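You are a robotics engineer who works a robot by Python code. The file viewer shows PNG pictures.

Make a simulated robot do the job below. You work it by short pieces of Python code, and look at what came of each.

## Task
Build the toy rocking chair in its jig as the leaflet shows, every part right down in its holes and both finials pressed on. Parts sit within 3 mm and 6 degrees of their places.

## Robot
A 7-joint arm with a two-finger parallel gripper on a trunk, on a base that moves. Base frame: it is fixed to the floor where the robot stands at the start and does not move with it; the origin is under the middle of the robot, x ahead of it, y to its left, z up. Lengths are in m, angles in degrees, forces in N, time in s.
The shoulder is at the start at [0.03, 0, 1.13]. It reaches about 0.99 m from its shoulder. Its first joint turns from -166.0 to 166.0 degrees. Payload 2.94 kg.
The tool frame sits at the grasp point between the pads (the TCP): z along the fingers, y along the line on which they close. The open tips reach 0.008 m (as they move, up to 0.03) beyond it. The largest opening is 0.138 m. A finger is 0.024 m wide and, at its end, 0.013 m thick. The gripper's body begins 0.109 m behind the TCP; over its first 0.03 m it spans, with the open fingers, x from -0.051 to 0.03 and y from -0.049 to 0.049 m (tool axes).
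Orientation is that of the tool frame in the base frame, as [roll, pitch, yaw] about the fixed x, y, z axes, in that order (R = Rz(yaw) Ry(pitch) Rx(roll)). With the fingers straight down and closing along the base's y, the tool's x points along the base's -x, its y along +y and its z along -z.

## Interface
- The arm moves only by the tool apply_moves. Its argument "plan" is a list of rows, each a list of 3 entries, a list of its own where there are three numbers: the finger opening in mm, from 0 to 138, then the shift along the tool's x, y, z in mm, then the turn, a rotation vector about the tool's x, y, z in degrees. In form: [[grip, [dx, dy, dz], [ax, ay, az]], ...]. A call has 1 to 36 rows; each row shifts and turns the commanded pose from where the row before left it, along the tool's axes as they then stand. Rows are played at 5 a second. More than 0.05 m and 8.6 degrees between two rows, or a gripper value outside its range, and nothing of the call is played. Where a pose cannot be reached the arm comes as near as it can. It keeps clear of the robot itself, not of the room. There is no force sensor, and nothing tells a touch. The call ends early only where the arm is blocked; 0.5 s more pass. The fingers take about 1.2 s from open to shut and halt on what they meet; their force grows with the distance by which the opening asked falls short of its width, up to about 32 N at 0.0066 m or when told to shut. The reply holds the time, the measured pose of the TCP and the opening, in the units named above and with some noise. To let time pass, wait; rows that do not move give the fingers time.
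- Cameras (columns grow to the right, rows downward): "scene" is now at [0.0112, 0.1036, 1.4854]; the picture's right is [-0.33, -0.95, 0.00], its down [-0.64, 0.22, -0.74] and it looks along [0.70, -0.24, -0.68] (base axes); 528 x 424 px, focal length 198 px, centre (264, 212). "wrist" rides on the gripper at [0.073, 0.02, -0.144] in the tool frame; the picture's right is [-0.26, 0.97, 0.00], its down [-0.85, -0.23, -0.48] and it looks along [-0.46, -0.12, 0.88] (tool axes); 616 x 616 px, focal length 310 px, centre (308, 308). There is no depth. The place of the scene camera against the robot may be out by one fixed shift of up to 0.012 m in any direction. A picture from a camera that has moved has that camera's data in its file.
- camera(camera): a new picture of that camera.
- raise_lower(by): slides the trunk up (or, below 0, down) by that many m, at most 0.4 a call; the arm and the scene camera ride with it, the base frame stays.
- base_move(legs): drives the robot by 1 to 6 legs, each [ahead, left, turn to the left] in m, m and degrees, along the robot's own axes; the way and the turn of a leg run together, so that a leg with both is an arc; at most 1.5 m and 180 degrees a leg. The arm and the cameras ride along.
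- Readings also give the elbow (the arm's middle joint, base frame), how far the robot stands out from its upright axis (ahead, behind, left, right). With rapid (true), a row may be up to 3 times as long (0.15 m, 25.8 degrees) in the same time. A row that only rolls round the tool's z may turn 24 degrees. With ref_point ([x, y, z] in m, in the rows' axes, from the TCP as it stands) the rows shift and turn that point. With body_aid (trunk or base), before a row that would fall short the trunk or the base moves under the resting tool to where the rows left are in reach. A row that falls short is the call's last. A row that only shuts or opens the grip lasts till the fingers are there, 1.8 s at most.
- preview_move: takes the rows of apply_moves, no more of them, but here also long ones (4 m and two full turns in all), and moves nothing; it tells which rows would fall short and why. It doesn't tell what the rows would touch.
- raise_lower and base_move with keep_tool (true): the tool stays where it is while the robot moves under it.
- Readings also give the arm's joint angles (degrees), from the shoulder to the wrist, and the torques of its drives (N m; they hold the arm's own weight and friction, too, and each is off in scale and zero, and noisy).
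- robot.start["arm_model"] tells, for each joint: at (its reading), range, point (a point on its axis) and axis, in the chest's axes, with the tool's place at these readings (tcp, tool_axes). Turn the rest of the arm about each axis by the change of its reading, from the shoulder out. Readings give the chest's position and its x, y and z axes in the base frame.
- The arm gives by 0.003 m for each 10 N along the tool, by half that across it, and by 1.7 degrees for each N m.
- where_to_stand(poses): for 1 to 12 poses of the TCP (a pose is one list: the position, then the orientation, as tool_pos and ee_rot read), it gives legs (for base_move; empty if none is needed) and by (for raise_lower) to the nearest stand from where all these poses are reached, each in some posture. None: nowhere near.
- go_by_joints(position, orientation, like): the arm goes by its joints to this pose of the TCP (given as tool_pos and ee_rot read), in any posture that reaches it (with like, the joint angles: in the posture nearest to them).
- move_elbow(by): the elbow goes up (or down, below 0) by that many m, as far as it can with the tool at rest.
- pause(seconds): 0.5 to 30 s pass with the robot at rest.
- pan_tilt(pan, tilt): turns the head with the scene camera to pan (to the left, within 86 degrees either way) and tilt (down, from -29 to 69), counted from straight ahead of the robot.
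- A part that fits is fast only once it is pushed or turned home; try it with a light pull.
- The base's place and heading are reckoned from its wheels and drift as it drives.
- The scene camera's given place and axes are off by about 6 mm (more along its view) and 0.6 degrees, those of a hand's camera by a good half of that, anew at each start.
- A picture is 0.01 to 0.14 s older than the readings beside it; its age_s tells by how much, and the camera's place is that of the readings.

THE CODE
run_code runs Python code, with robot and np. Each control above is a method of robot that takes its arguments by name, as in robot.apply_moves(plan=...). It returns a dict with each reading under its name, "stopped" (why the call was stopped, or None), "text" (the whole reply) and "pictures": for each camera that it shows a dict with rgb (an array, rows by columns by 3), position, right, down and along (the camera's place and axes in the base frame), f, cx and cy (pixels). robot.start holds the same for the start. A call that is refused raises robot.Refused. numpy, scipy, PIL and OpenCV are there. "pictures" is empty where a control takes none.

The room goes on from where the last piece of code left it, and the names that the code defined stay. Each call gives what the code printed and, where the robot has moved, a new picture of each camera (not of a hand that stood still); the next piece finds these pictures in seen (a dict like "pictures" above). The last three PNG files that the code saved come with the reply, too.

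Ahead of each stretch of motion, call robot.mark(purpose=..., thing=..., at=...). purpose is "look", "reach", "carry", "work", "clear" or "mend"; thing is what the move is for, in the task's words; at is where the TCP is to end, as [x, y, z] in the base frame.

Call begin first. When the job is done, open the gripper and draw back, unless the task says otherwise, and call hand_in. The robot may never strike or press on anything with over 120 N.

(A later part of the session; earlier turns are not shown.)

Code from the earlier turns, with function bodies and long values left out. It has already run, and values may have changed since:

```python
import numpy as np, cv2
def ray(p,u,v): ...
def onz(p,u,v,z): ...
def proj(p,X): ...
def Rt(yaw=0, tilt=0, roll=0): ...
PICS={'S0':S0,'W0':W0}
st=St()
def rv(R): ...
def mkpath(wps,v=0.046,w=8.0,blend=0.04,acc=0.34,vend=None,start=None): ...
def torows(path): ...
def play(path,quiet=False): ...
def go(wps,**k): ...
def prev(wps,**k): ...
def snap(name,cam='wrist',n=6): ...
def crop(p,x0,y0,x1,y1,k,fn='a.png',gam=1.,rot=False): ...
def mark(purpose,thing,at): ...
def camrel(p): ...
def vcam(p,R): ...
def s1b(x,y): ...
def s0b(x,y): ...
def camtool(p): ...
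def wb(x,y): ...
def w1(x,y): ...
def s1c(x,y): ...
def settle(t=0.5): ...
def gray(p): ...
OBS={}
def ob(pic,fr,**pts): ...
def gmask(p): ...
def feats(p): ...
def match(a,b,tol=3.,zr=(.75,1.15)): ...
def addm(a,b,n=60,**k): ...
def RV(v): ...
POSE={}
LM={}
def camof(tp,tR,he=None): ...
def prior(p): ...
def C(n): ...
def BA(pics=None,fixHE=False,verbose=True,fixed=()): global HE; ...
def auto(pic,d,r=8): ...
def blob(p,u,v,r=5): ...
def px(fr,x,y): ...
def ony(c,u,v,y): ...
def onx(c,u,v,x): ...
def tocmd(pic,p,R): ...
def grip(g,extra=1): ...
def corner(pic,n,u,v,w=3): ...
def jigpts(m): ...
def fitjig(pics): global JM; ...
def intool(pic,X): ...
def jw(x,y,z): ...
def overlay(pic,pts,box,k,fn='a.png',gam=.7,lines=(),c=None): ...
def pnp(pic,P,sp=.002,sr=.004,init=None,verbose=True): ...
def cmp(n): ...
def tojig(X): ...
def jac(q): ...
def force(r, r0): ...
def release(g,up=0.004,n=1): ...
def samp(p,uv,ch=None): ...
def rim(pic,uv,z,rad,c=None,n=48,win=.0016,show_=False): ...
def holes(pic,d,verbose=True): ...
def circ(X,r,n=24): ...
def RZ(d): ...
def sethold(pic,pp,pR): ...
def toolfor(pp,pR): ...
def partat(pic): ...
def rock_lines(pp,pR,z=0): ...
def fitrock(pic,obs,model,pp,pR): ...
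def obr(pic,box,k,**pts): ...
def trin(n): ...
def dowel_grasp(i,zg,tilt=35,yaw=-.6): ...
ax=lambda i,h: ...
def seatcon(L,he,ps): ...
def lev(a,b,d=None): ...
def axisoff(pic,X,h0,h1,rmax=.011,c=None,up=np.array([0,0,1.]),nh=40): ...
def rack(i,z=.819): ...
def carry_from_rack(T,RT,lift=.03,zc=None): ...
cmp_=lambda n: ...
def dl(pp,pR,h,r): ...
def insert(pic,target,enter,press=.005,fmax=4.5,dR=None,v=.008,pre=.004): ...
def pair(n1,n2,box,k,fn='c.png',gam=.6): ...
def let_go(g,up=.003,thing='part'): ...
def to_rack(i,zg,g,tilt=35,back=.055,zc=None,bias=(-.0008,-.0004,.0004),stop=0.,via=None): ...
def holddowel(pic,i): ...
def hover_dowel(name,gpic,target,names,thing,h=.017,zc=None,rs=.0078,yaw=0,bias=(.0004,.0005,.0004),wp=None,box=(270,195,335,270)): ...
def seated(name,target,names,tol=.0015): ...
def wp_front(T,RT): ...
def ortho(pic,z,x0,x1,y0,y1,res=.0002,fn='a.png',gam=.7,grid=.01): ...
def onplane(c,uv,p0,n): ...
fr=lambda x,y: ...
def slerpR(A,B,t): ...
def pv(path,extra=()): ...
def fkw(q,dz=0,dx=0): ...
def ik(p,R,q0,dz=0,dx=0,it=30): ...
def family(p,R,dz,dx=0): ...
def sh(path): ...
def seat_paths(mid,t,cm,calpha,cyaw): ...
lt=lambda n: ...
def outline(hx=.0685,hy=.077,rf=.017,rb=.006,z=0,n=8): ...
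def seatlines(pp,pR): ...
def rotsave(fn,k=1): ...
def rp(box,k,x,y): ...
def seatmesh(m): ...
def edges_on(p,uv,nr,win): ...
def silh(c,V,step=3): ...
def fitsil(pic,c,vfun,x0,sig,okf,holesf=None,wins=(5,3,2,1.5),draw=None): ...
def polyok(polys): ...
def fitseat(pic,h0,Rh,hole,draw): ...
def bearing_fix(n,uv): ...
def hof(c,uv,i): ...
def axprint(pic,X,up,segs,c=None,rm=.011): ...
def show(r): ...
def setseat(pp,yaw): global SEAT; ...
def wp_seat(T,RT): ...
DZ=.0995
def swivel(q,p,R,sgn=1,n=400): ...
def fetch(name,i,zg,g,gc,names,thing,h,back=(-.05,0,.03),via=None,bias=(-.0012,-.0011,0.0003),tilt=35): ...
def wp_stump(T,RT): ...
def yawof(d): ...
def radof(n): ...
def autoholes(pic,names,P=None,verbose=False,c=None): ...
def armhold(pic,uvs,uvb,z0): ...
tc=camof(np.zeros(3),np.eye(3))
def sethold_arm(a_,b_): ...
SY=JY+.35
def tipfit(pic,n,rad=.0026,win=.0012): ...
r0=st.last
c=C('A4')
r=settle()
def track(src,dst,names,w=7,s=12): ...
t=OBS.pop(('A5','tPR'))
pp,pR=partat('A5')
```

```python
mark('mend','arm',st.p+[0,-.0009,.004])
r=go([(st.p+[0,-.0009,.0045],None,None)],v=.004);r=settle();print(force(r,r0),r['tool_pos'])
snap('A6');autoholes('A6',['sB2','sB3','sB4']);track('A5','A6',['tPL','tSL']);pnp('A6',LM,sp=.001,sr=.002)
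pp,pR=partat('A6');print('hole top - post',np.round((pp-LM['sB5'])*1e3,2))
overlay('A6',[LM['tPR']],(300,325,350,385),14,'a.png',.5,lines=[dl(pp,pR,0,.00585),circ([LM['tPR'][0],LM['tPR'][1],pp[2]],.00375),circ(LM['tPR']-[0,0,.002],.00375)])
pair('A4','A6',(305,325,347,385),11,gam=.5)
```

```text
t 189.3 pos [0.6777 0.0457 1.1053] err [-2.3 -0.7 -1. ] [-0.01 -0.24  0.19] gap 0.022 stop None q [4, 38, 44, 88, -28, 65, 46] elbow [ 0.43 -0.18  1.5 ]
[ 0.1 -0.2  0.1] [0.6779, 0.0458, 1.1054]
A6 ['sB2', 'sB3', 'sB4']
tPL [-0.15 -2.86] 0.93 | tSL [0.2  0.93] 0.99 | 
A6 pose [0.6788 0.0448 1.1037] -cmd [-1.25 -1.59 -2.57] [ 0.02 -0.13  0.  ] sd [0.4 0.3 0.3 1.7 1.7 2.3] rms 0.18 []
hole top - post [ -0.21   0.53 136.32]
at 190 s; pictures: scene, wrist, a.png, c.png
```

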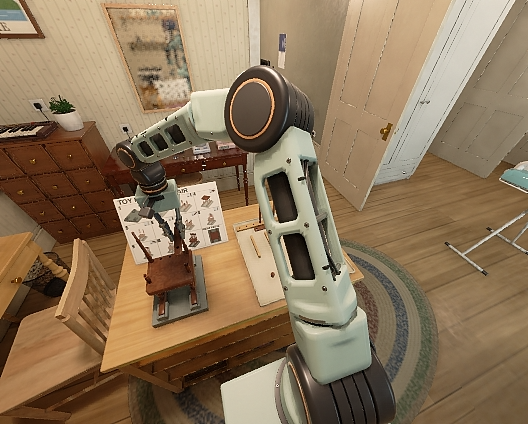

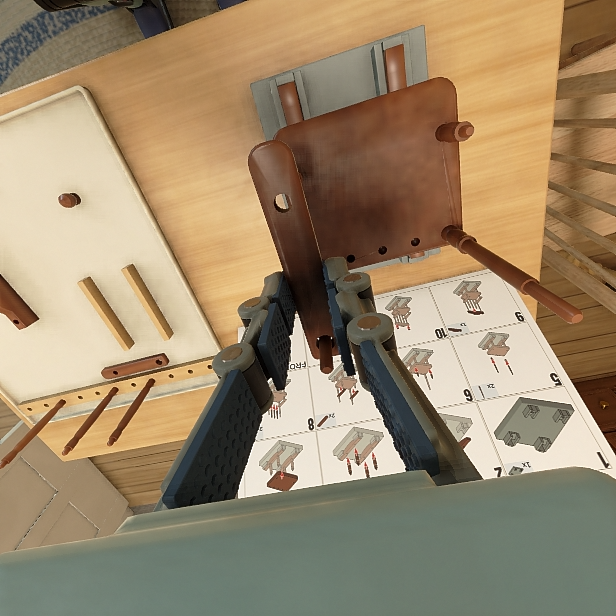

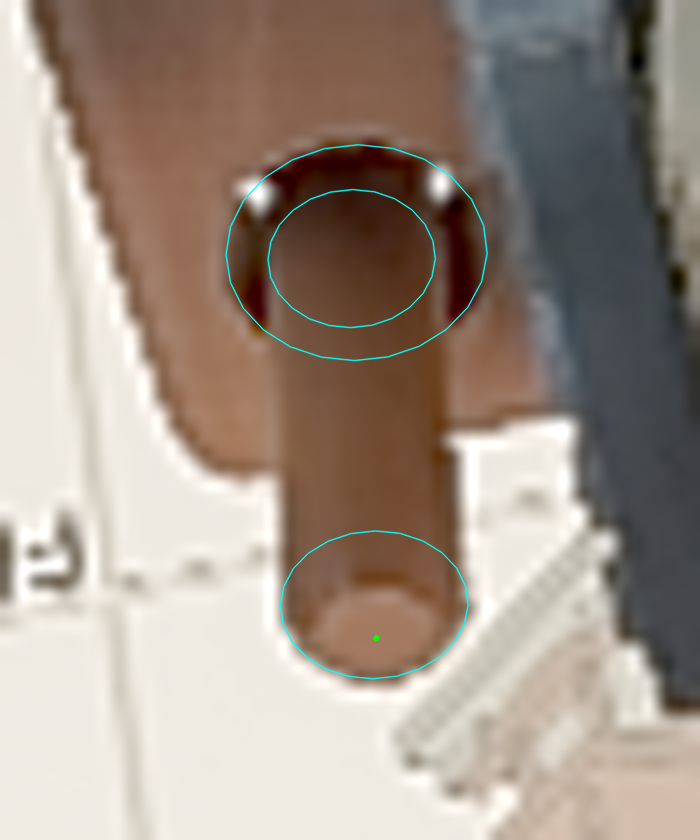

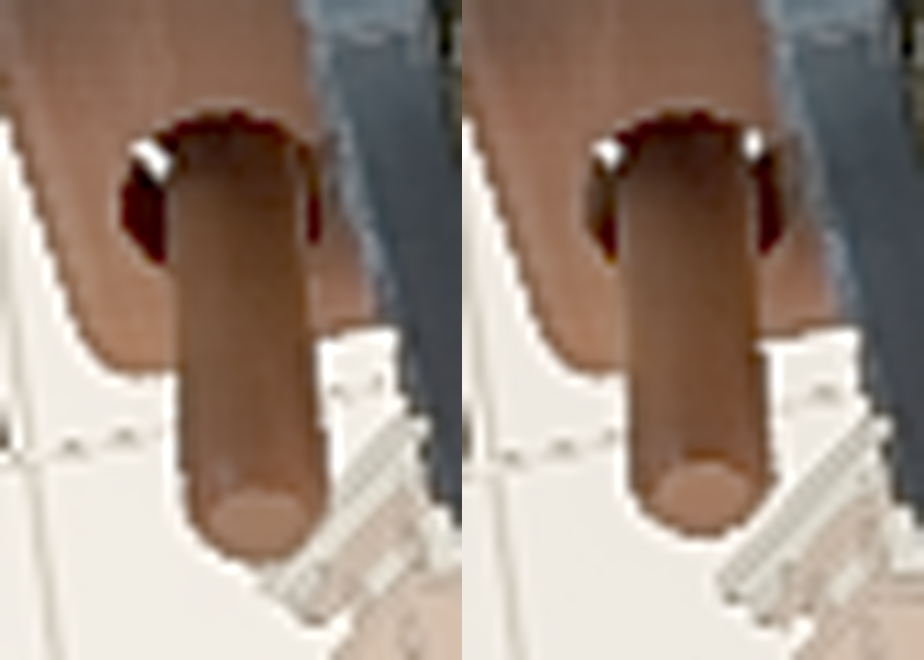

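```python
mark('carry','arm',[0.679,0.0445,1.019])
r0=st.last
r=go([(st.p+[0,0,-.0055],None,None)],v=.004);print(force(r,r0))
r=settle();print(force(r,r0),r['tool_pos'])
snap('A7');autoholes('A7',['sB2','sB3','sB4']);track('A6','A7',['tPL','tSL']);pnp('A7',LM,sp=.001,sr=.002)
pp,pR=partat('A7');print('hole top - post',np.round((pp-LM['sB5'])*1e3,2))
pair('A6','A7',(305,325,347,385),11,gam=.5)
```

```text
t 191.2 pos [0.6782 0.0454 1.0981] err [-1.8 -1.  -2.7] [-0.01 -0.24  0.19] gap 0.022 stop None q [3, 38, 43, 89, -28, 64, 46] elbow [ 0.44 -0.18  1.5 ]
[-0.2  0.   0.3]
[-0.1  0.3 -0. ] [0.6781, 0.0455, 1.0981]
A7 ['sB2', 'sB3', 'sB4']
tPL [8.83 5.9 ] 0.97 | tSL [ 3.99 -0.37] 0.99 | 
A7 pose [0.679  0.0448 1.0981] -cmd [-1.06 -1.57 -2.72] [-0.01 -0.09  0.06] sd [0.4 0.3 0.3 1.7 1.8 1.9] rms 0.19 []
hole top - post [ -0.03   0.58 130.64]
at 192 s; pictures: scene, wrist, c.png
```

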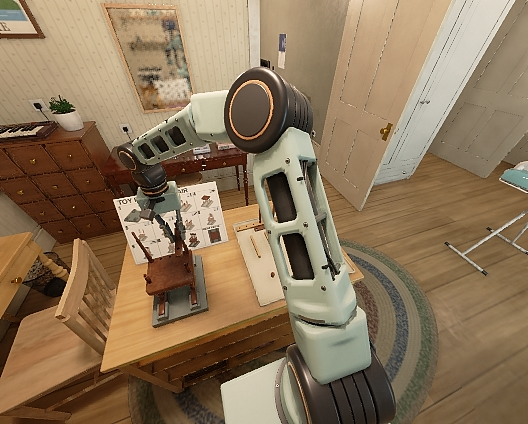

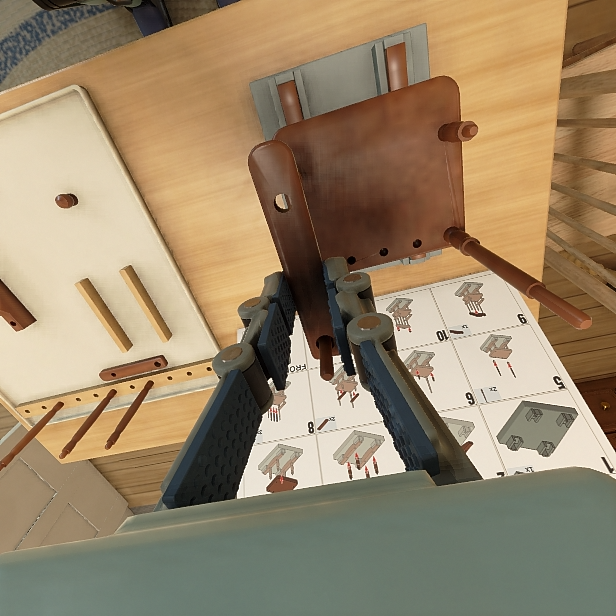

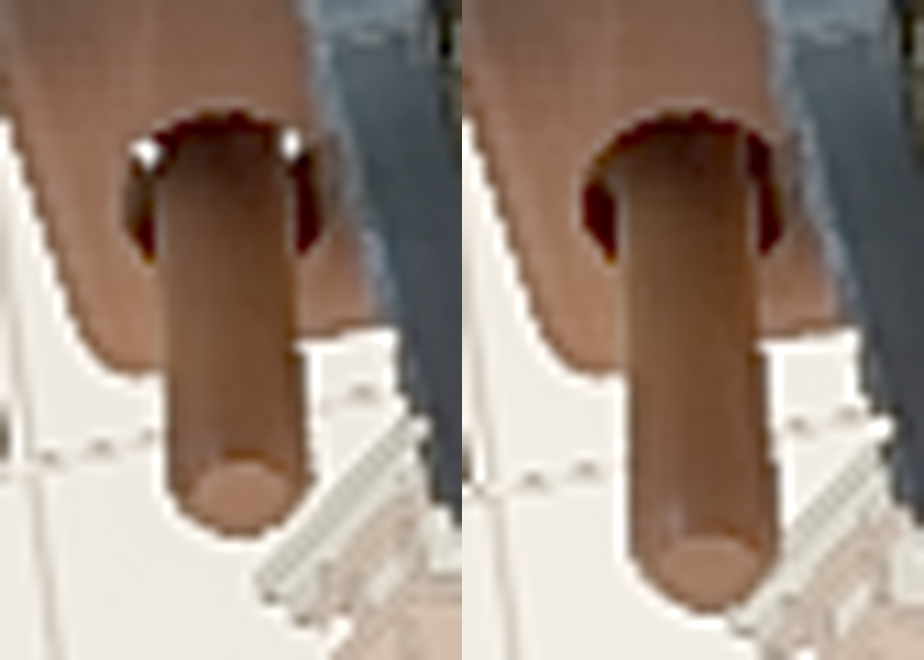

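```python
sm=pp+pR[:,0]*.0874;print('small - stump',np.round((sm-LM['tSR'])*1e3,2))
dz=(LM['tSR'][2]+.0045+.0105)-pp[2];print(dz)
r=go([(st.p+[0,-.0002,dz],None,None)],v=.016);print(force(r,r0))
r=settle();print(force(r,r0),r['tool_pos'])
snap('A8');autoholes('A8',['sB2','sB3','sB4']);pnp('A8',LM,sp=.001,sr=.002)
pp,pR=partat('A8');sm=pp+pR[:,0]*.0874;print('hole top - post',np.round((pp-LM['sB5'])*1e3,2),'small - stump',np.round((sm-LM['tSR'])*1e3,2))
overlay('A8',[LM['tSR']],(260,180,306,226),16,'a.png',.5,lines=[dl(sm,pR,0,.0045),dl(sm,pR,-.0105,.0045),circ(LM['tSR'],.0025)])
crop(PICS['A8'],230,120,400,480,2.6,'b.png',.6)
```

```text
small - stump [174.37   0.2   81.16]
-0.06624386556383288
t 193.6 pos [0.6788 0.0464 1.0333] err [-1.2  0.2 -1.3] [-0.01 -0.24  0.19] gap 0.022 stop None q [2, 44, 41, 92, -33, 57, 49] elbow [ 0.46 -0.17  1.47]
[ 0.2  0.  -0.6]
[ 0.7  0.3 -1.2] [0.6789, 0.0465, 1.0333]
A8 ['sB2', 'sB3', '-sB4']
A8 pose [0.6784 0.044  1.0324] -cmd [-1.61 -2.11 -2.15] [-0.   -0.19  0.1 ] sd [0.5 0.4 0.9 2.  2.  2. ] rms 0.1 []
hole top - post [-0.54 -0.13 65.04] small - stump [173.86  -0.45  15.72]
at 194 s; pictures: scene, wrist, a.png, b.png
```

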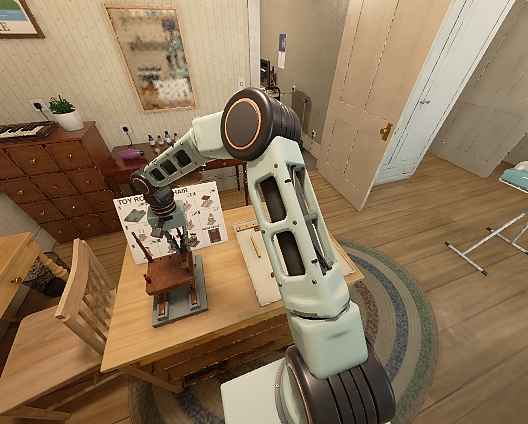

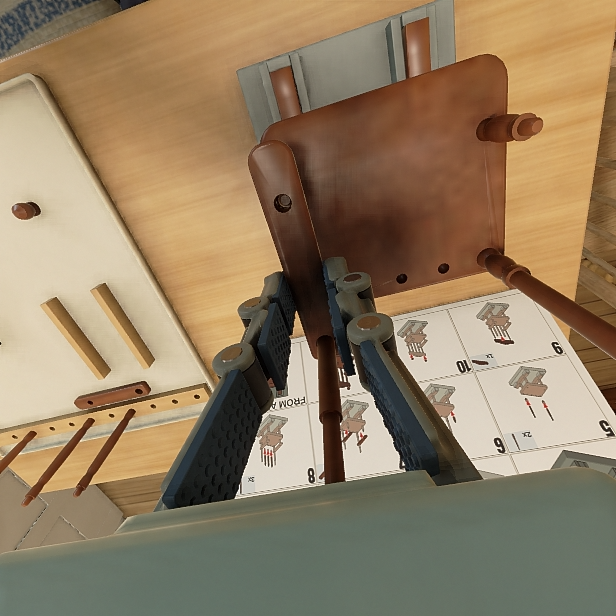

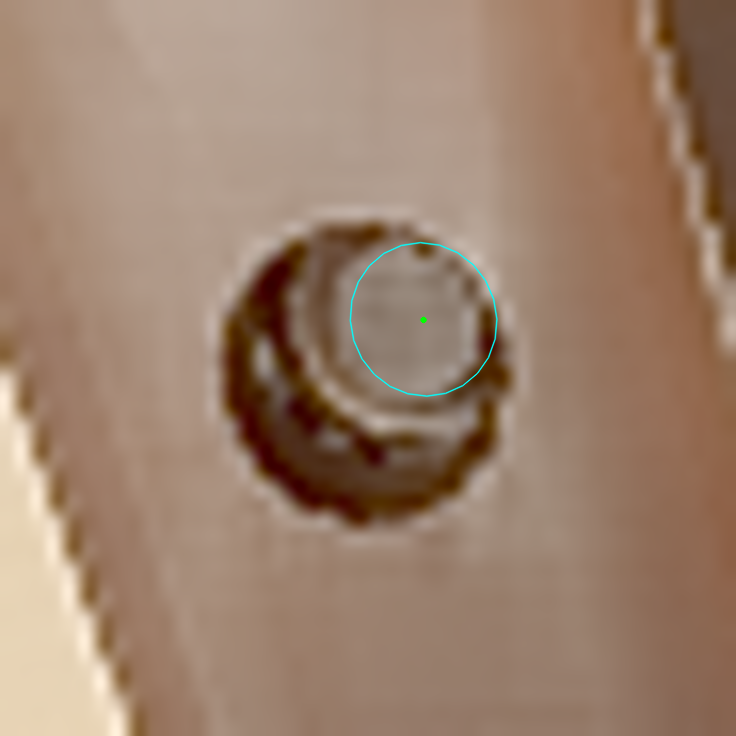

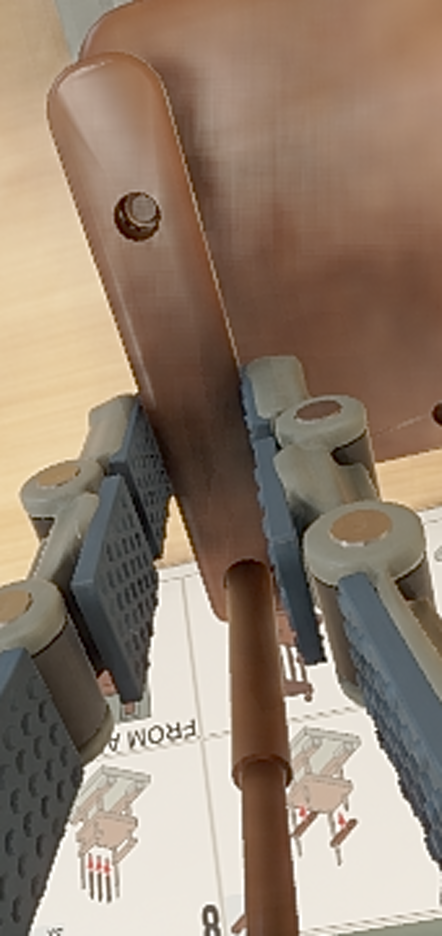

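```python
c=C('A8');hs=onz(c,*px((260,180,16),367,371),pp[2]);tip=onz(c,*px((260,180,16),407,321),LM['tSR'][2])
print('hole',hs,'tip',tip,'hole-tip',np.round((hs-tip)*1e3,2), 'model',pp-pR[:,0]*.0874)
```

```text
hole [0.6291 0.044  1.012 ] tip [0.6301 0.0438 0.9964] hole-tip [-1.    0.25 15.64] model [0.6292 0.0438 1.012 ]
at 194 s; pictures: none, as the robot has not moved
```

```python
r0=st.last
p0=st.p+[.0008,0,0];zh=-.015
r=play(mkpath([(p0+[0,0,-.003],None,None),(p0+[0,0,zh+.002],None,None)],v=.006,blend=.0015),quiet=True);f=force(r,r0);print('in',f,r['tool_pos'])
if f[2]<4.5:
    r=go([(p0+[0,0,zh-.005],None,None)],v=.006);print('seated',force(r,r0),r['tool_pos'][2]-r0['tool_pos'][2])
snap('A9');autoholes('A9',['sB2','sB3']);pnp('A9',LM,sp=.001,sr=.002)
pp,pR=partat('A9');print('hole top - post',np.round((pp-LM['sB5'])*1e3,2))
pair('A8','A9',(245,135,345,380),3.8,gam=.6)
```

```text
in [-0.3  0.1 -0.2] [0.6785, 0.0459, 1.0193]
t 196.3 pos [0.6804 0.0459 1.0172] err [-0.4 -0.3  2.6] [ 0.29 -0.15  0.19] gap 0.022 stop None q [1, 45, 40, 92, -34, 55, 49] elbow [ 0.47 -0.17  1.46]
seated [-0.7 -0.1 10.6] -0.016100000000000003
A9 ['sB2', 'sB3']
A9 pose [0.6799 0.0447 1.0172] -cmd [-0.93 -1.5   2.65] [ 0.21 -0.17  0.16] sd [0.5 0.3 0.8 2.  2.  1.9] rms 0.02 []
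hole top - post [ 0.93  0.6  49.82]
at 196 s; pictures: scene, wrist, c.png
```

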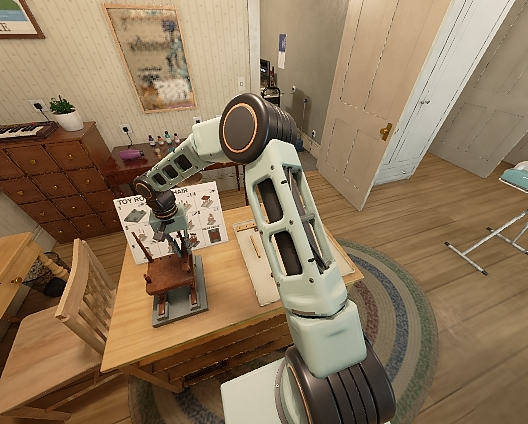

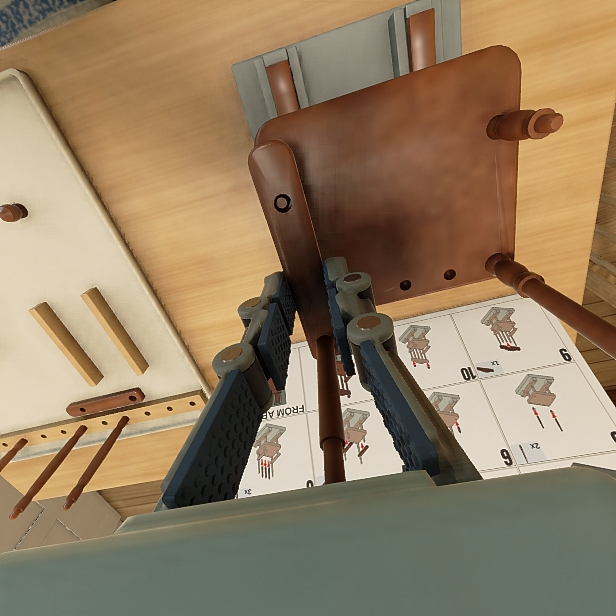

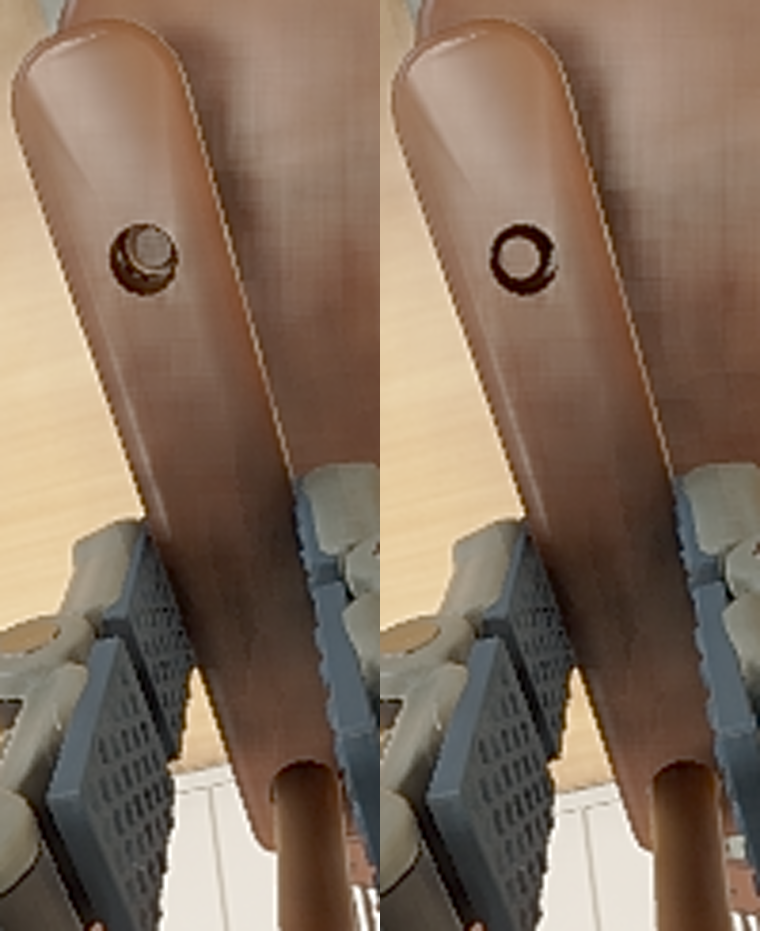

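```python
AT=.0102
tl=20
RG=Rt(.66,tl);cen=np.array([.8631,-.3315,.8126]);TG=cen+[.004,0,0]-RG[:,2]*.013;print(TG)
hold=(RG.T@(LM['arm2big']-TG),RG.T@RZ(90.66));print(hold[0])
old=st.hold;st.hold=hold
for h in(.0497,.134,.18):
    T,RT=toolfor(LM['sB1']+[0,0,h],RZ(SY));print(T,yawof(RT))
    print(ik(T,RT,np.array([20,45,40,80,-34,55,130.]),DZ))
    print(robot.preview_move(plan=torows([(T,RT,120)]))['text'])
st.hold=old
print(robot.start['arm_model'])
```

```text
[ 0.8627 -0.3316  0.8248]
[0.0021 0.0517 0.007 ]
[0.666  0.1726 1.004 ] [ 89.7832  -0.2168 -90.2168]
(array([-28.4588,  62.901 ,  33.8753,  58.0046, -42.7171,  84.73  , 151.4989]), np.float64(5.914305514617156e-05))
every row is in reach
[0.666  0.1726 1.0883] [ 89.7832  -0.2168 -90.2168]
(array([-28.3555,  57.5955,  36.1325,  54.1138, -41.4277,  93.221 , 148.5382]), np.float64(6.80471497622687e-05))
every row is in reach
[0.666  0.1726 1.1343] [ 89.7832  -0.2168 -90.2168]
(array([-29.0262,  55.7338,  37.0572,  49.7202, -41.2243,  98.702 , 146.3448]), np.float64(2.2115253542950654e-06))
every row is in reach
{'at': [36.83, 5.29, -8.86, 110.16, 0.91, 64.61, -46.05], 'range': [[-164.0, 164.0], [-84.0, 118.0], [-147.0, 147.0], [2.0, 147.0], [-164.0, 164.0], [-115.0, 115.0], [-172.0, 172.0]], 'point': [[0.03, 0.0, -0.14], [0.03, 0.0, 0.0], [0.038, -0.006, 0.1075], [0.0804, -0.0443, 0.3553], [0.1612, -0.1273, 0.3382], [0.3104, -0.2821, 0.2362], [0.3104, -0.2821, 0.1662]], 'axis': [[0.0, 0.0, -1.0], [0.5995, 0.8004, 0.0], [0.0739, -0.0553, 0.9957], [0.7151, 0.6988, -0.0142], [0.627, -0.6504, -0.4288], [0.7199, 0.694, 0.0001], [0.0001, 0.0, -1.0]], 'slides': [False, False, False, False, False, False, False], 'tcp': [0.3104, -0.2821, -0.0358], 'tool_axes': [[-1.0, 0.0, -0.0001], [0.0, 1.0, 0.0], [0.0001, 0.0, -1.0]]}
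at 196 s; pictures: scene, wrist
```

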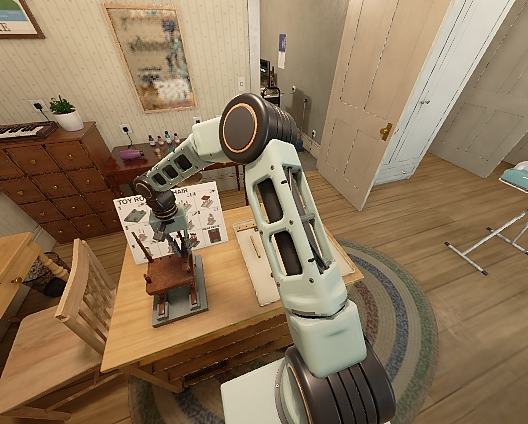

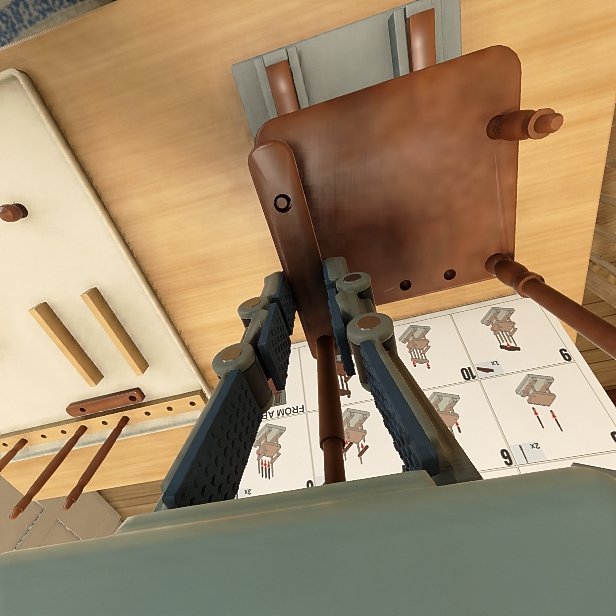

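```python
tl=23
RG=Rt(.66,tl);cen=np.array([.8631,-.3315,.8085+.012*np.sin(np.radians(tl))]);TG=cen+[.0045,0,0]-RG[:,2]*.013
TGc=TG+[-.0012,-.0011,.0003];pre=TGc-RG[:,2]*.030
let_go(38,.004,'arm')
p1=st.p+[-.004,0,.035]
path=mkpath([(p1,None,None,.022),((.675,-.09,1.06),Rt(0,5),60),((.79,-.30,.99),RG,138),(TGc-RG[:,2]*.085,RG,138),(pre,RG,138,.025)],blend=[.015,.05,.06,.03]);t=pv(path);print(t)
if 'every' in t[1]:
    mark('reach','arm',TG)
    play(path);settle();snap('B0');autoholes('B0',['rk%d'%i for i in(0,1,2,4,6,7,9)]+['arm2big','arm2sm'],verbose=True);pnp('B0',LM,sp=.001,sr=.002)
```

```text
(15, 'every row is in reach')
t 200.4 pos [ 0.8489 -0.3325  0.852 ] err [-0.7  0.3 -1.1] [ 0.   -0.1   0.34] gap 0.1379 stop None q [32, 67, 27, 81, -48, 19, 17] elbow [ 0.49 -0.35  1.35]
rk0 [-4.9 -2.3] r 4.68 e 0.05 | rk1 [ 2.8 -2.2] r 3.87 e 0.09 | rk2 [ 0.  -1.2] r 4.38 e 0.18 | rk4 [ 0.1 -1.3] r 4.36 e 0.15 | rk6 [ 1.1 -1.4] r 3.98 e 0.05 | rk7 [1.3 0.4] r 4.37 e 0.16 | rk9 [ 0.6 -1.3] r 4.19 e 0.14 | arm2big [ 0.3 -1.1] r 5.7 e 0.1 | arm2sm [ 0.1 -1.2] r 4.28 e 0.07 | B0 ['rk0', 'rk1', '-rk2', 'rk4', 'rk6', 'rk7', 'rk9', 'arm2big', 'arm2sm']
B0 pose [ 0.8489 -0.3332  0.853 ] -cmd [-0.67 -0.41 -0.09] [ 0.23 -0.14  0.24] sd [0.4 0.2 0.4 2.2 2.4 1.7] rms 1.43 [('rk0', [4.5, 0.4]), ('rk1', [-3.0, 0.4]), ('rk7', [-0.6, -1.5])]
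at 201 s; pictures: scene, wrist
```

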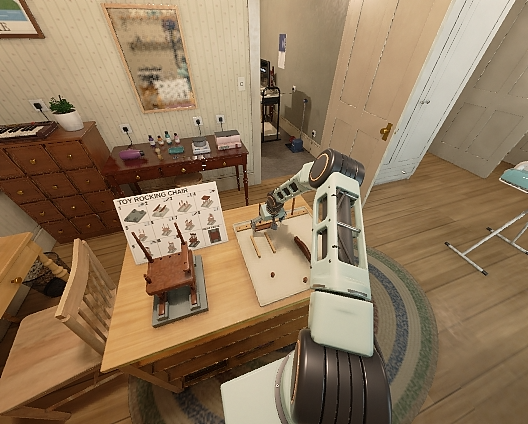

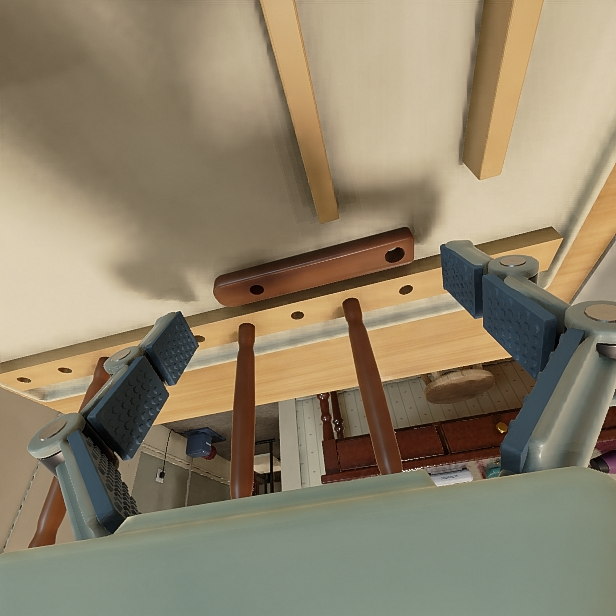

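```python
for n in('rk0','rk1','rk7'): OBS.pop(('B0',n),None)
autoholes('B0',['rk2'],verbose=True);pnp('B0',LM,sp=.001,sr=.002)
ortho('B0',.8175,.835,.905,-.42,-.245,res=.00018,fn='a.png')
crop(PICS['B0'],380,200,560,360,5,'b.png',.7);crop(PICS['B0'],110,250,290,410,5,'c.png',.7)
```

```text
rk2 [-0.   0.4] r 4.42 e 0.17 | B0 ['-rk2']
B0 pose [ 0.8491 -0.3331  0.8527] -cmd [-0.53 -0.26 -0.4 ] [ 0.04 -0.11  0.29] sd [0.3 0.2 0.3 1.5 2.1 1.4] rms 0.25 []
at 201 s; pictures: a.png, b.png, c.png
```

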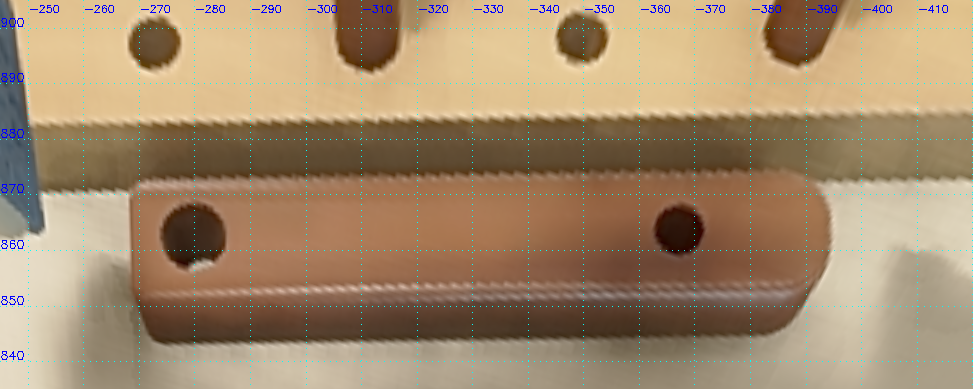

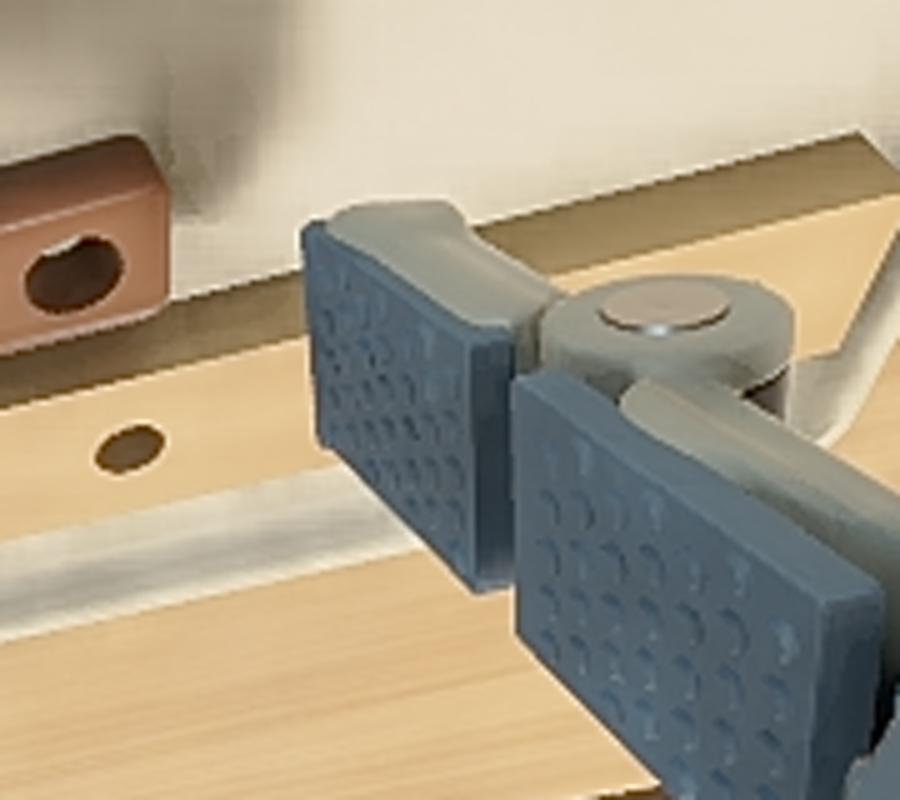

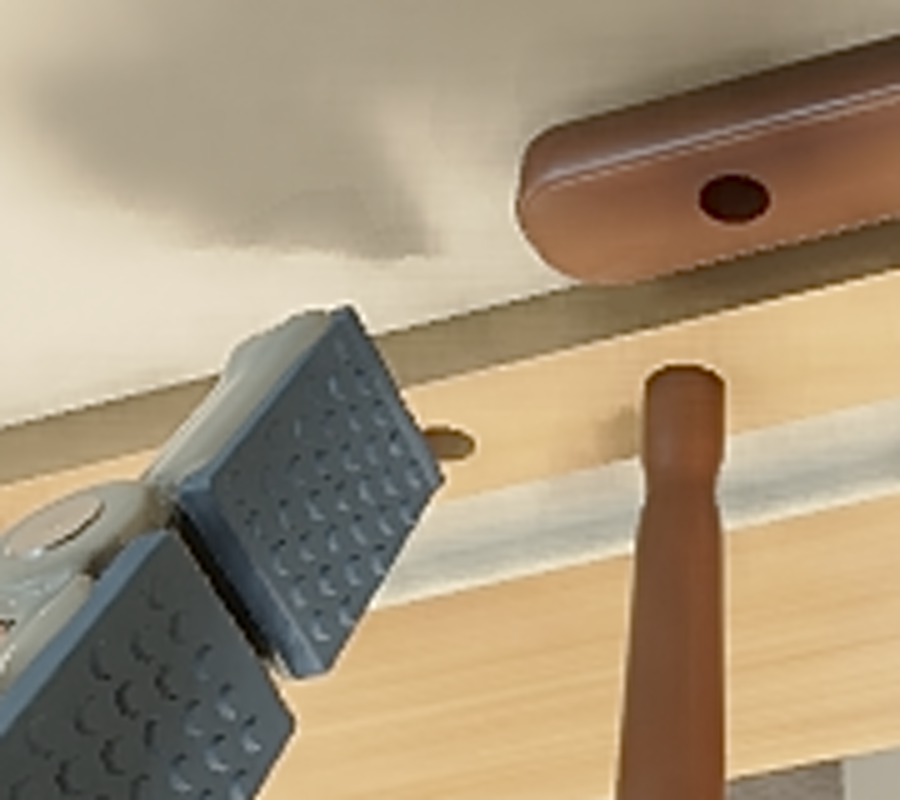

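```python
def ony(c,u,v,y):
    o,d=ray(c,u,v);return o+d*(y-o[1])/d[1]
for fr,pts,y in(((380,200,5),[(302,228),(318,445),(472,340),(472,590)],.069),((110,250,5),[(348,308),(442,480),(200,485),(322,672)],-.069)):
    for X,Y in pts: print(np.round(ony(tc,*px(fr,X,Y),y)*1e3,1))
a,A=POSE['B0'];Tc,Rc=tocmd('B0',TG,RG);print(TG,Tc,rv(Rc@RG.T))
```

```text
[12.5 69.   5.8]
[-11.4  69.    6. ]
[ 14.7  69.  -29.6]
[ -8.7  69.  -28.4]
[ 12.7 -69.    5.1]
[-10.8 -69.    5.4]
[ 13.6 -69.  -28.8]
[ -9.2 -69.  -28.2]
[ 0.8625 -0.3316  0.8252] [ 0.863  -0.3313  0.8256] [-0.0429  0.1126 -0.2923]
at 201 s; pictures: none, as the robot has not moved
```

```python
TG2=TG+[.0012,0,-.0008];Tc,Rc=tocmd('B0',TG2,RG);Tc[1]-=.0002
r0=st.last
path=mkpath([(Tc,Rc,138)],v=.014)
r=play(path+[(Tc,Rc,112)]*2);print(force(r,r0))
snap('B1');autoholes('B1',['rk2','rk4','rk6','rk7','rk9','rk0'],verbose=True);pnp('B1',LM,sp=.001,sr=.002)
crop(PICS['B1'],130,200,510,400,2.6,'a.png',.7)
```

```text
t 203.2 pos [ 0.8637 -0.3316  0.8238] err [-0.5 -0.1 -1. ] [ 0.13 -0.11  0.07] gap 0.126 stop None q [31, 72, 27, 75, -50, 20, 18] elbow [ 0.5  -0.35  1.31]
[ 0.3 -0.2 -0.6]
rk2 [-0.7 -1.5] r 4.43 e 0.1 | rk4 [-0.3 -1.6] r 4.41 e 0.1 | rk6 [1.9 1.3] r 3.94 e 0.08 | rk7 [-1.8 -1.8] r 3.86 e 0.09 | rk9 [ 0.3 -1.9] r 4.29 e 0.16 | rk0 [-1.2 -1.6] r 4.35 e 0.14 | B1 ['rk2', 'rk4', 'rk6', 'rk7', 'rk9', 'rk0']
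B1 pose [ 0.8644 -0.3317  0.8247] -cmd [ 0.12 -0.19 -0.02] [ 0.18 -0.08  0.04] sd [0.2 0.1 0.1 0.9 2.  1. ] rms 1.15 [('rk6', [-2.0, -2.9]), ('rk7', [1.8, 0.1])]
at 203 s; pictures: scene, wrist, a.png
```

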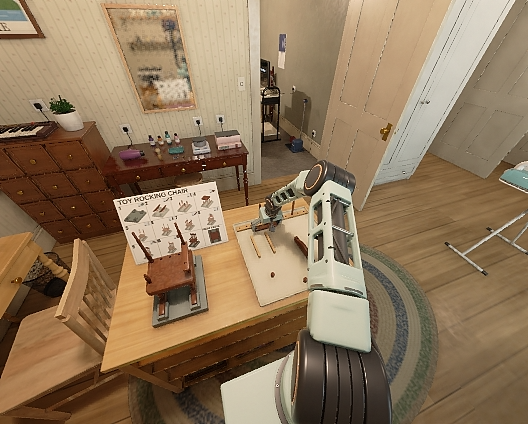

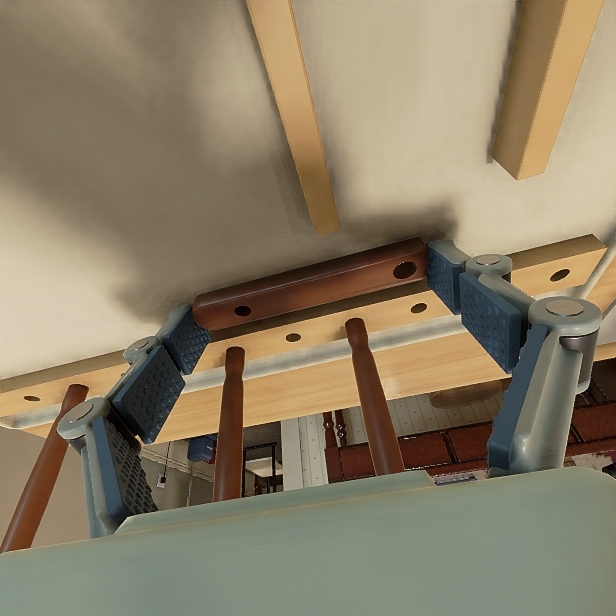

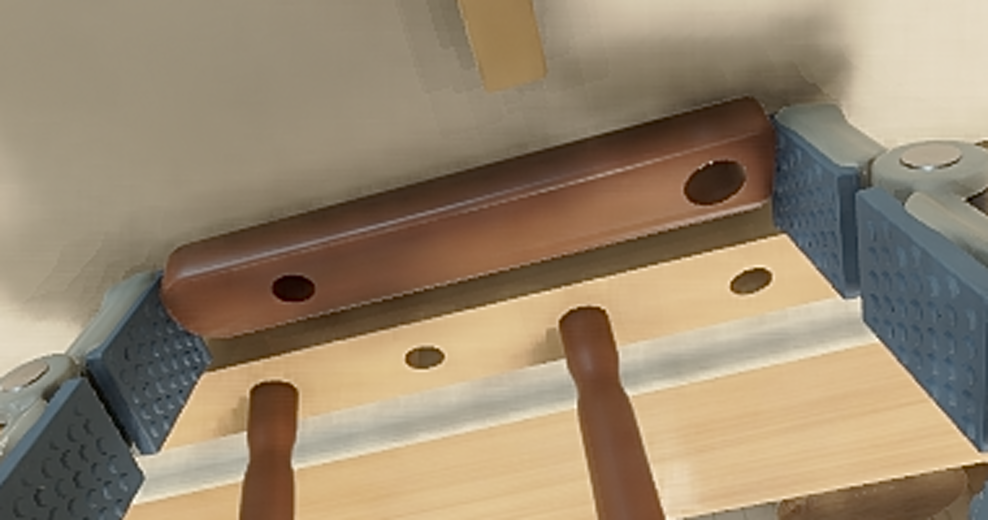

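```python
for n in('rk6','rk7'): OBS.pop(('B1',n),None)
pnp('B1',LM,sp=.001,sr=.002)
c=C('B1')
holes('B1',{'hb':(*px((130,200,2.6),714,182),.8175,.0058),'hs':(*px((130,200,2.6),293,288),.8175,.0043)})
hb=onz(c,*OBS[('B1','hb')],.8175);hs=onz(c,*OBS[('B1','hs')],.8175);print(hb,hs,np.linalg.norm(hb-hs))
ya=np.degrees(np.arctan2(*(hb-hs)[[1,0]]));print(ya)
sethold('B1',hb,RZ(ya))
for fr,pts,y in(((130,200,2.6),[(775,118),(778,232)],.063),((130,200,2.6),[(163,272),(212,358)],-.063)):
    for X,Y in pts: t=ony(tc,*px(fr,X,Y),y);print(np.round(t*1e3,1),POSE['B1'][0]+POSE['B1'][1]@t)
T,RT=toolfor(LM['sB1']+[0,0,.1624+AT+.009],RZ(SY));T=T+[.0015,.0015,.0015]
p=st.p;R_=st.R
wps=[(p+[-.004,0,.03],None,None,.015),((.77,-.27,1.02),slerpR(R_,RT,.3),None),((.68,-.03,1.17),slerpR(R_,RT,.8),None),((T[0],T[1]-.015,T[2]+.025),RT,None),(T,RT,None,.02)]
path=mkpath(wps,blend=[.012,.07,.08,.02]);print(T,pv(path))
```

```text
B1 pose [ 0.8644 -0.3317  0.8248] -cmd [ 0.13 -0.19  0.01] [ 0.17 -0.08  0.04] sd [0.2 0.1 0.1 0.9 2.  1. ] rms 0.07 []
hb [404.8 270.7] r 5.81 e 0.08 | hs [242.9 311.2] r 4.31 e 0.07 | 
[ 0.863  -0.2806  0.8175] [ 0.8639 -0.368   0.8175] 0.08737280244768858
90.63590443734076
hold [0.0038 0.051  0.0064] [-17.961   18.0914 -88.9349]
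[14.6 63.   4.8] [ 0.8523 -0.2687  0.8148]
[-11.9  63.   10.1] [ 0.8788 -0.2686  0.8202]
[ 12.9 -63.   10. ] [ 0.8569 -0.3947  0.8104]
[-11.1 -63.   12. ] [ 0.8798 -0.3946  0.8179]
[0.6681 0.1728 1.1374] (19, 'every row is in reach')
at 203 s; pictures: scene, wrist
```

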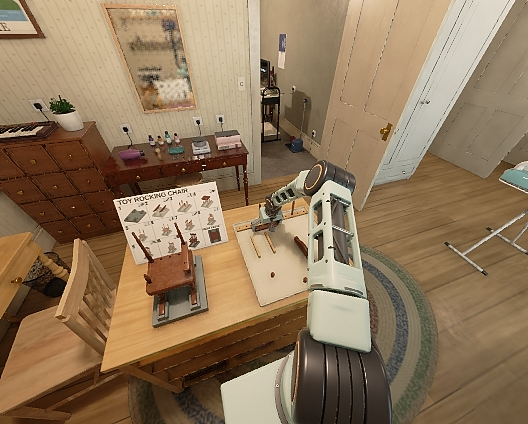

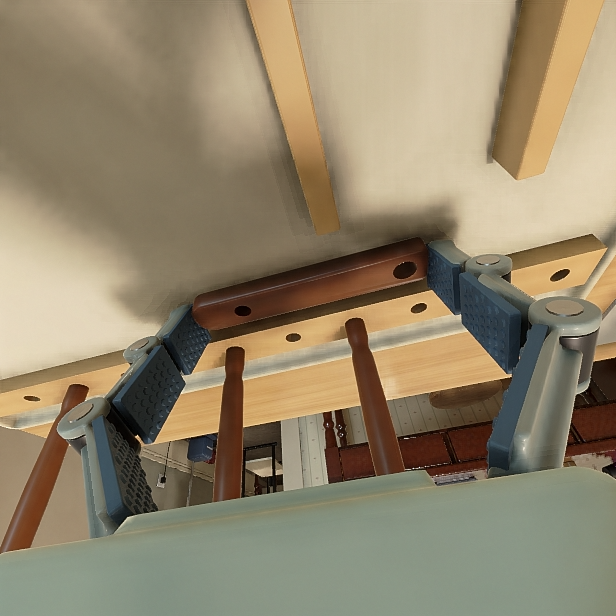

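```python
def clear_to(path,pts,X,z0,z1):
    m=9
    for p,R,g in path:
        for q in pts:
            w=p+R@q;d=np.hypot(np.hypot(*(w-X)[:2]),max(0,w[2]-z1,z0-w[2]));m=min(m,d)
    return round(m*1e3,1)
pts=[np.array([x,y,.02]) for x in(-.012,.02) for y in np.linspace(-.085,.085,15)]
from itertools import chain
fine=mkpath(wps,v=.01,w=2,blend=[.012,.07,.08,.02])
print('right post',clear_to(fine,pts,LM['sB5'],.947,1.11))
mark('carry','arm',T-[0,0,.135])
r=go([(p+[-.003,0,.022],None,None)],v=.015)
snap('B2',n=3);pair('B1','B2',(170,220,450,350),2,gam=.7)
holes('B2',{'hb':(*OBS[('B1','hb')],partat('B1')[0][2]+.022,.0058),'hs':(*OBS[('B1','hs')],partat('B1')[0][2]+.022,.0043)})
ok=max(np.abs(np.array(OBS[('B2',n)])-OBS[('B1',n)]).max() for n in('hb','hs'))<1.5 and r['finger_gap']>.124
print(ok)
if ok:
    path=mkpath(wps[1:],blend=[.07,.08,.02]);t=pv(path);print(t)
    if 'every' in t[1]:
        play(path);settle();snap('B3')
```

```text
right post 31.1
t 204.4 pos [ 0.8611 -0.3309  0.8452] err [-0.1  0.6 -1.6] [ 0.13 -0.11  0.17] gap 0.126 stop None q [32, 69, 28, 78, -49, 21, 17] elbow [ 0.49 -0.36  1.33]
hb [405.  270.6] r 5.8 e 0.07 | hs [242.9 311.2] r 4.28 e 0.07 | 
True
(18, 'every row is in reach')
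t 208.4 pos [0.6647 0.1725 1.1342] err [-3.4 -0.3 -3.2] [-0.14 -0.33 -0.06] gap 0.126 stop None q [-41, 54, 9, 47, -23, 97, 139] elbow [0.42 0.02 1.41]
at 209 s; pictures: scene, wrist, c.png
```

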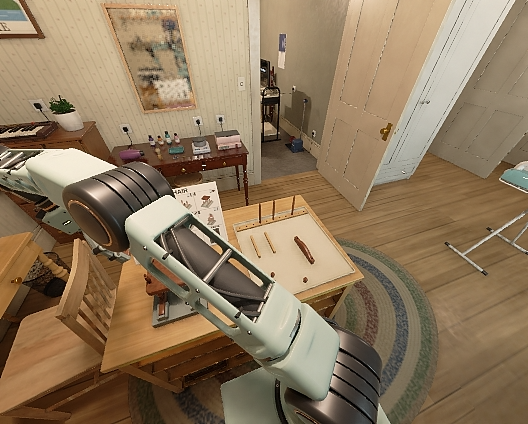

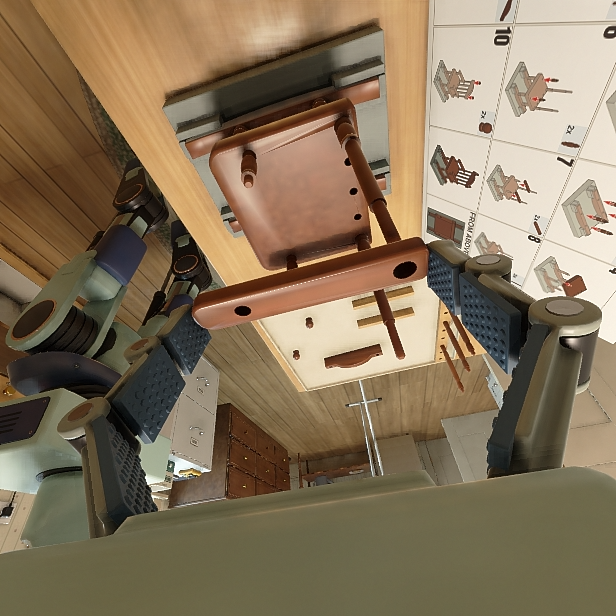

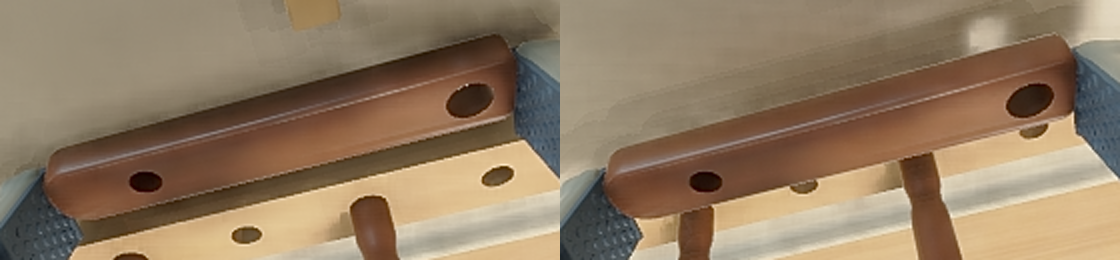

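```python
autoholes('B3',['sB2','sB3','sB4'],verbose=True)
overlay('B3',[LM[k] for k in ['tPR','tSL','tPL','sB2','sB3','sB4']],(225,105,425,375),4,'a.png')
```

```text
sB2 [ 0.  -1.9] r 3.77 e 0.03 | sB3 [ 0.  -1.6] r 3.66 e 0.08 | sB4 [ 0.  -1.4] r 3.68 e 0.07 | B3 ['sB2', 'sB3', 'sB4']
at 209 s; pictures: a.png
```

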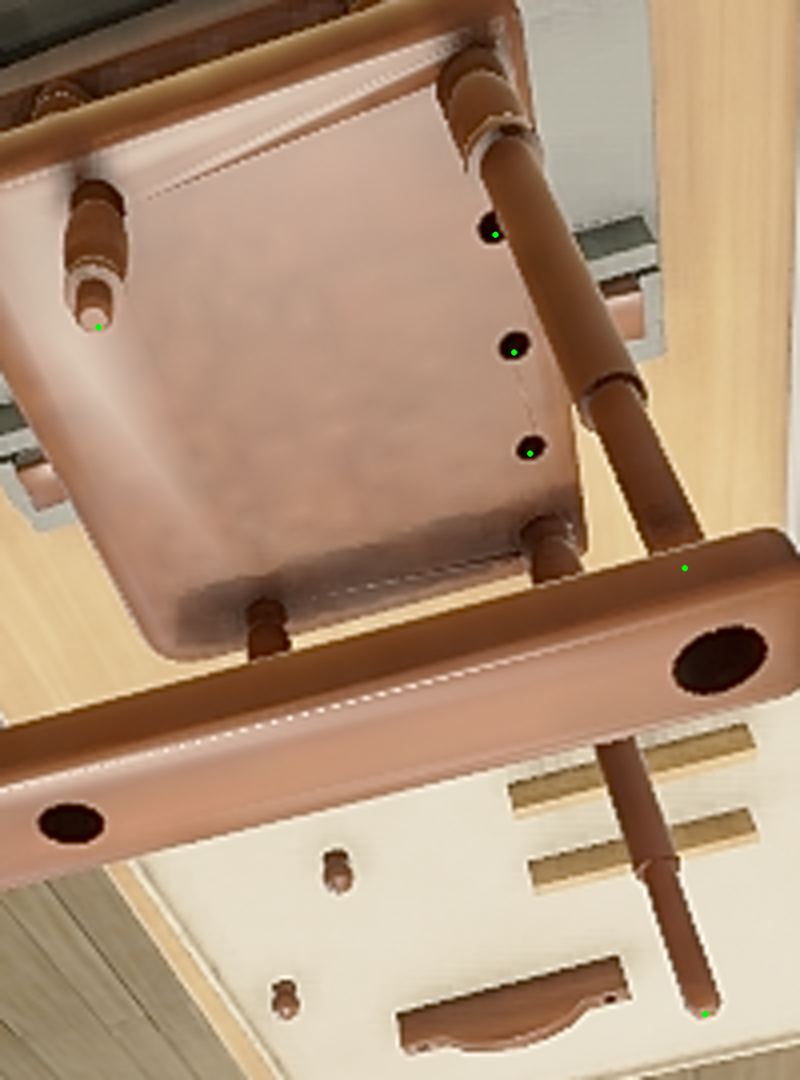

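```python
LM['shL']=LM['tPL']-[0,0.0001,.0381];LM['shR']=LM['tPR']-[0,0,.0381]
ob('B3',(225,105,4),tSL=(94,317),tPR=(704,1008))
OBS.pop(('B3','sB2'))
pnp('B3',LM,sp=.001,sr=.002)
pp,pR=partat('B3');print('hole top - post',np.round((pp-LM['sB1'])*1e3,2),rv(pR))
axprint('B3',LM['sB1'],np.array([0,0,1.]),[(.005,.03),(.05,.08),(.085,.12),(.13,.15)],rm=.012)
overlay('B3',[LM['tPL'],LM['shL']],(350,180,430,290),9,'a.png',.6,lines=[dl(pp,pR,0,.0058),circ(LM['shL'],.0052),dl(pp,pR,LM['shL'][2]-pp[2],.0052)])
```

```text
B3 pose [0.6656 0.1704 1.1357] -cmd [-2.49 -2.41 -1.66] [ 0.05 -0.32  0.08] sd [0.3 0.5 0.5 1.9 1.7 1.7] rms 0.21 []
hole top - post [ -0.96  -0.83 181.72] [ 0.0528 -0.3167 -0.1327]
B3 [(17, 40, 0.94, 8.59), (65, 40, -0.41, 5.33), (103, 40, -0.22, 5.1), (140, 40, -0.15, 3.68)] n [ 0.97  0.26 -0.  ]
at 209 s; pictures: a.png
```

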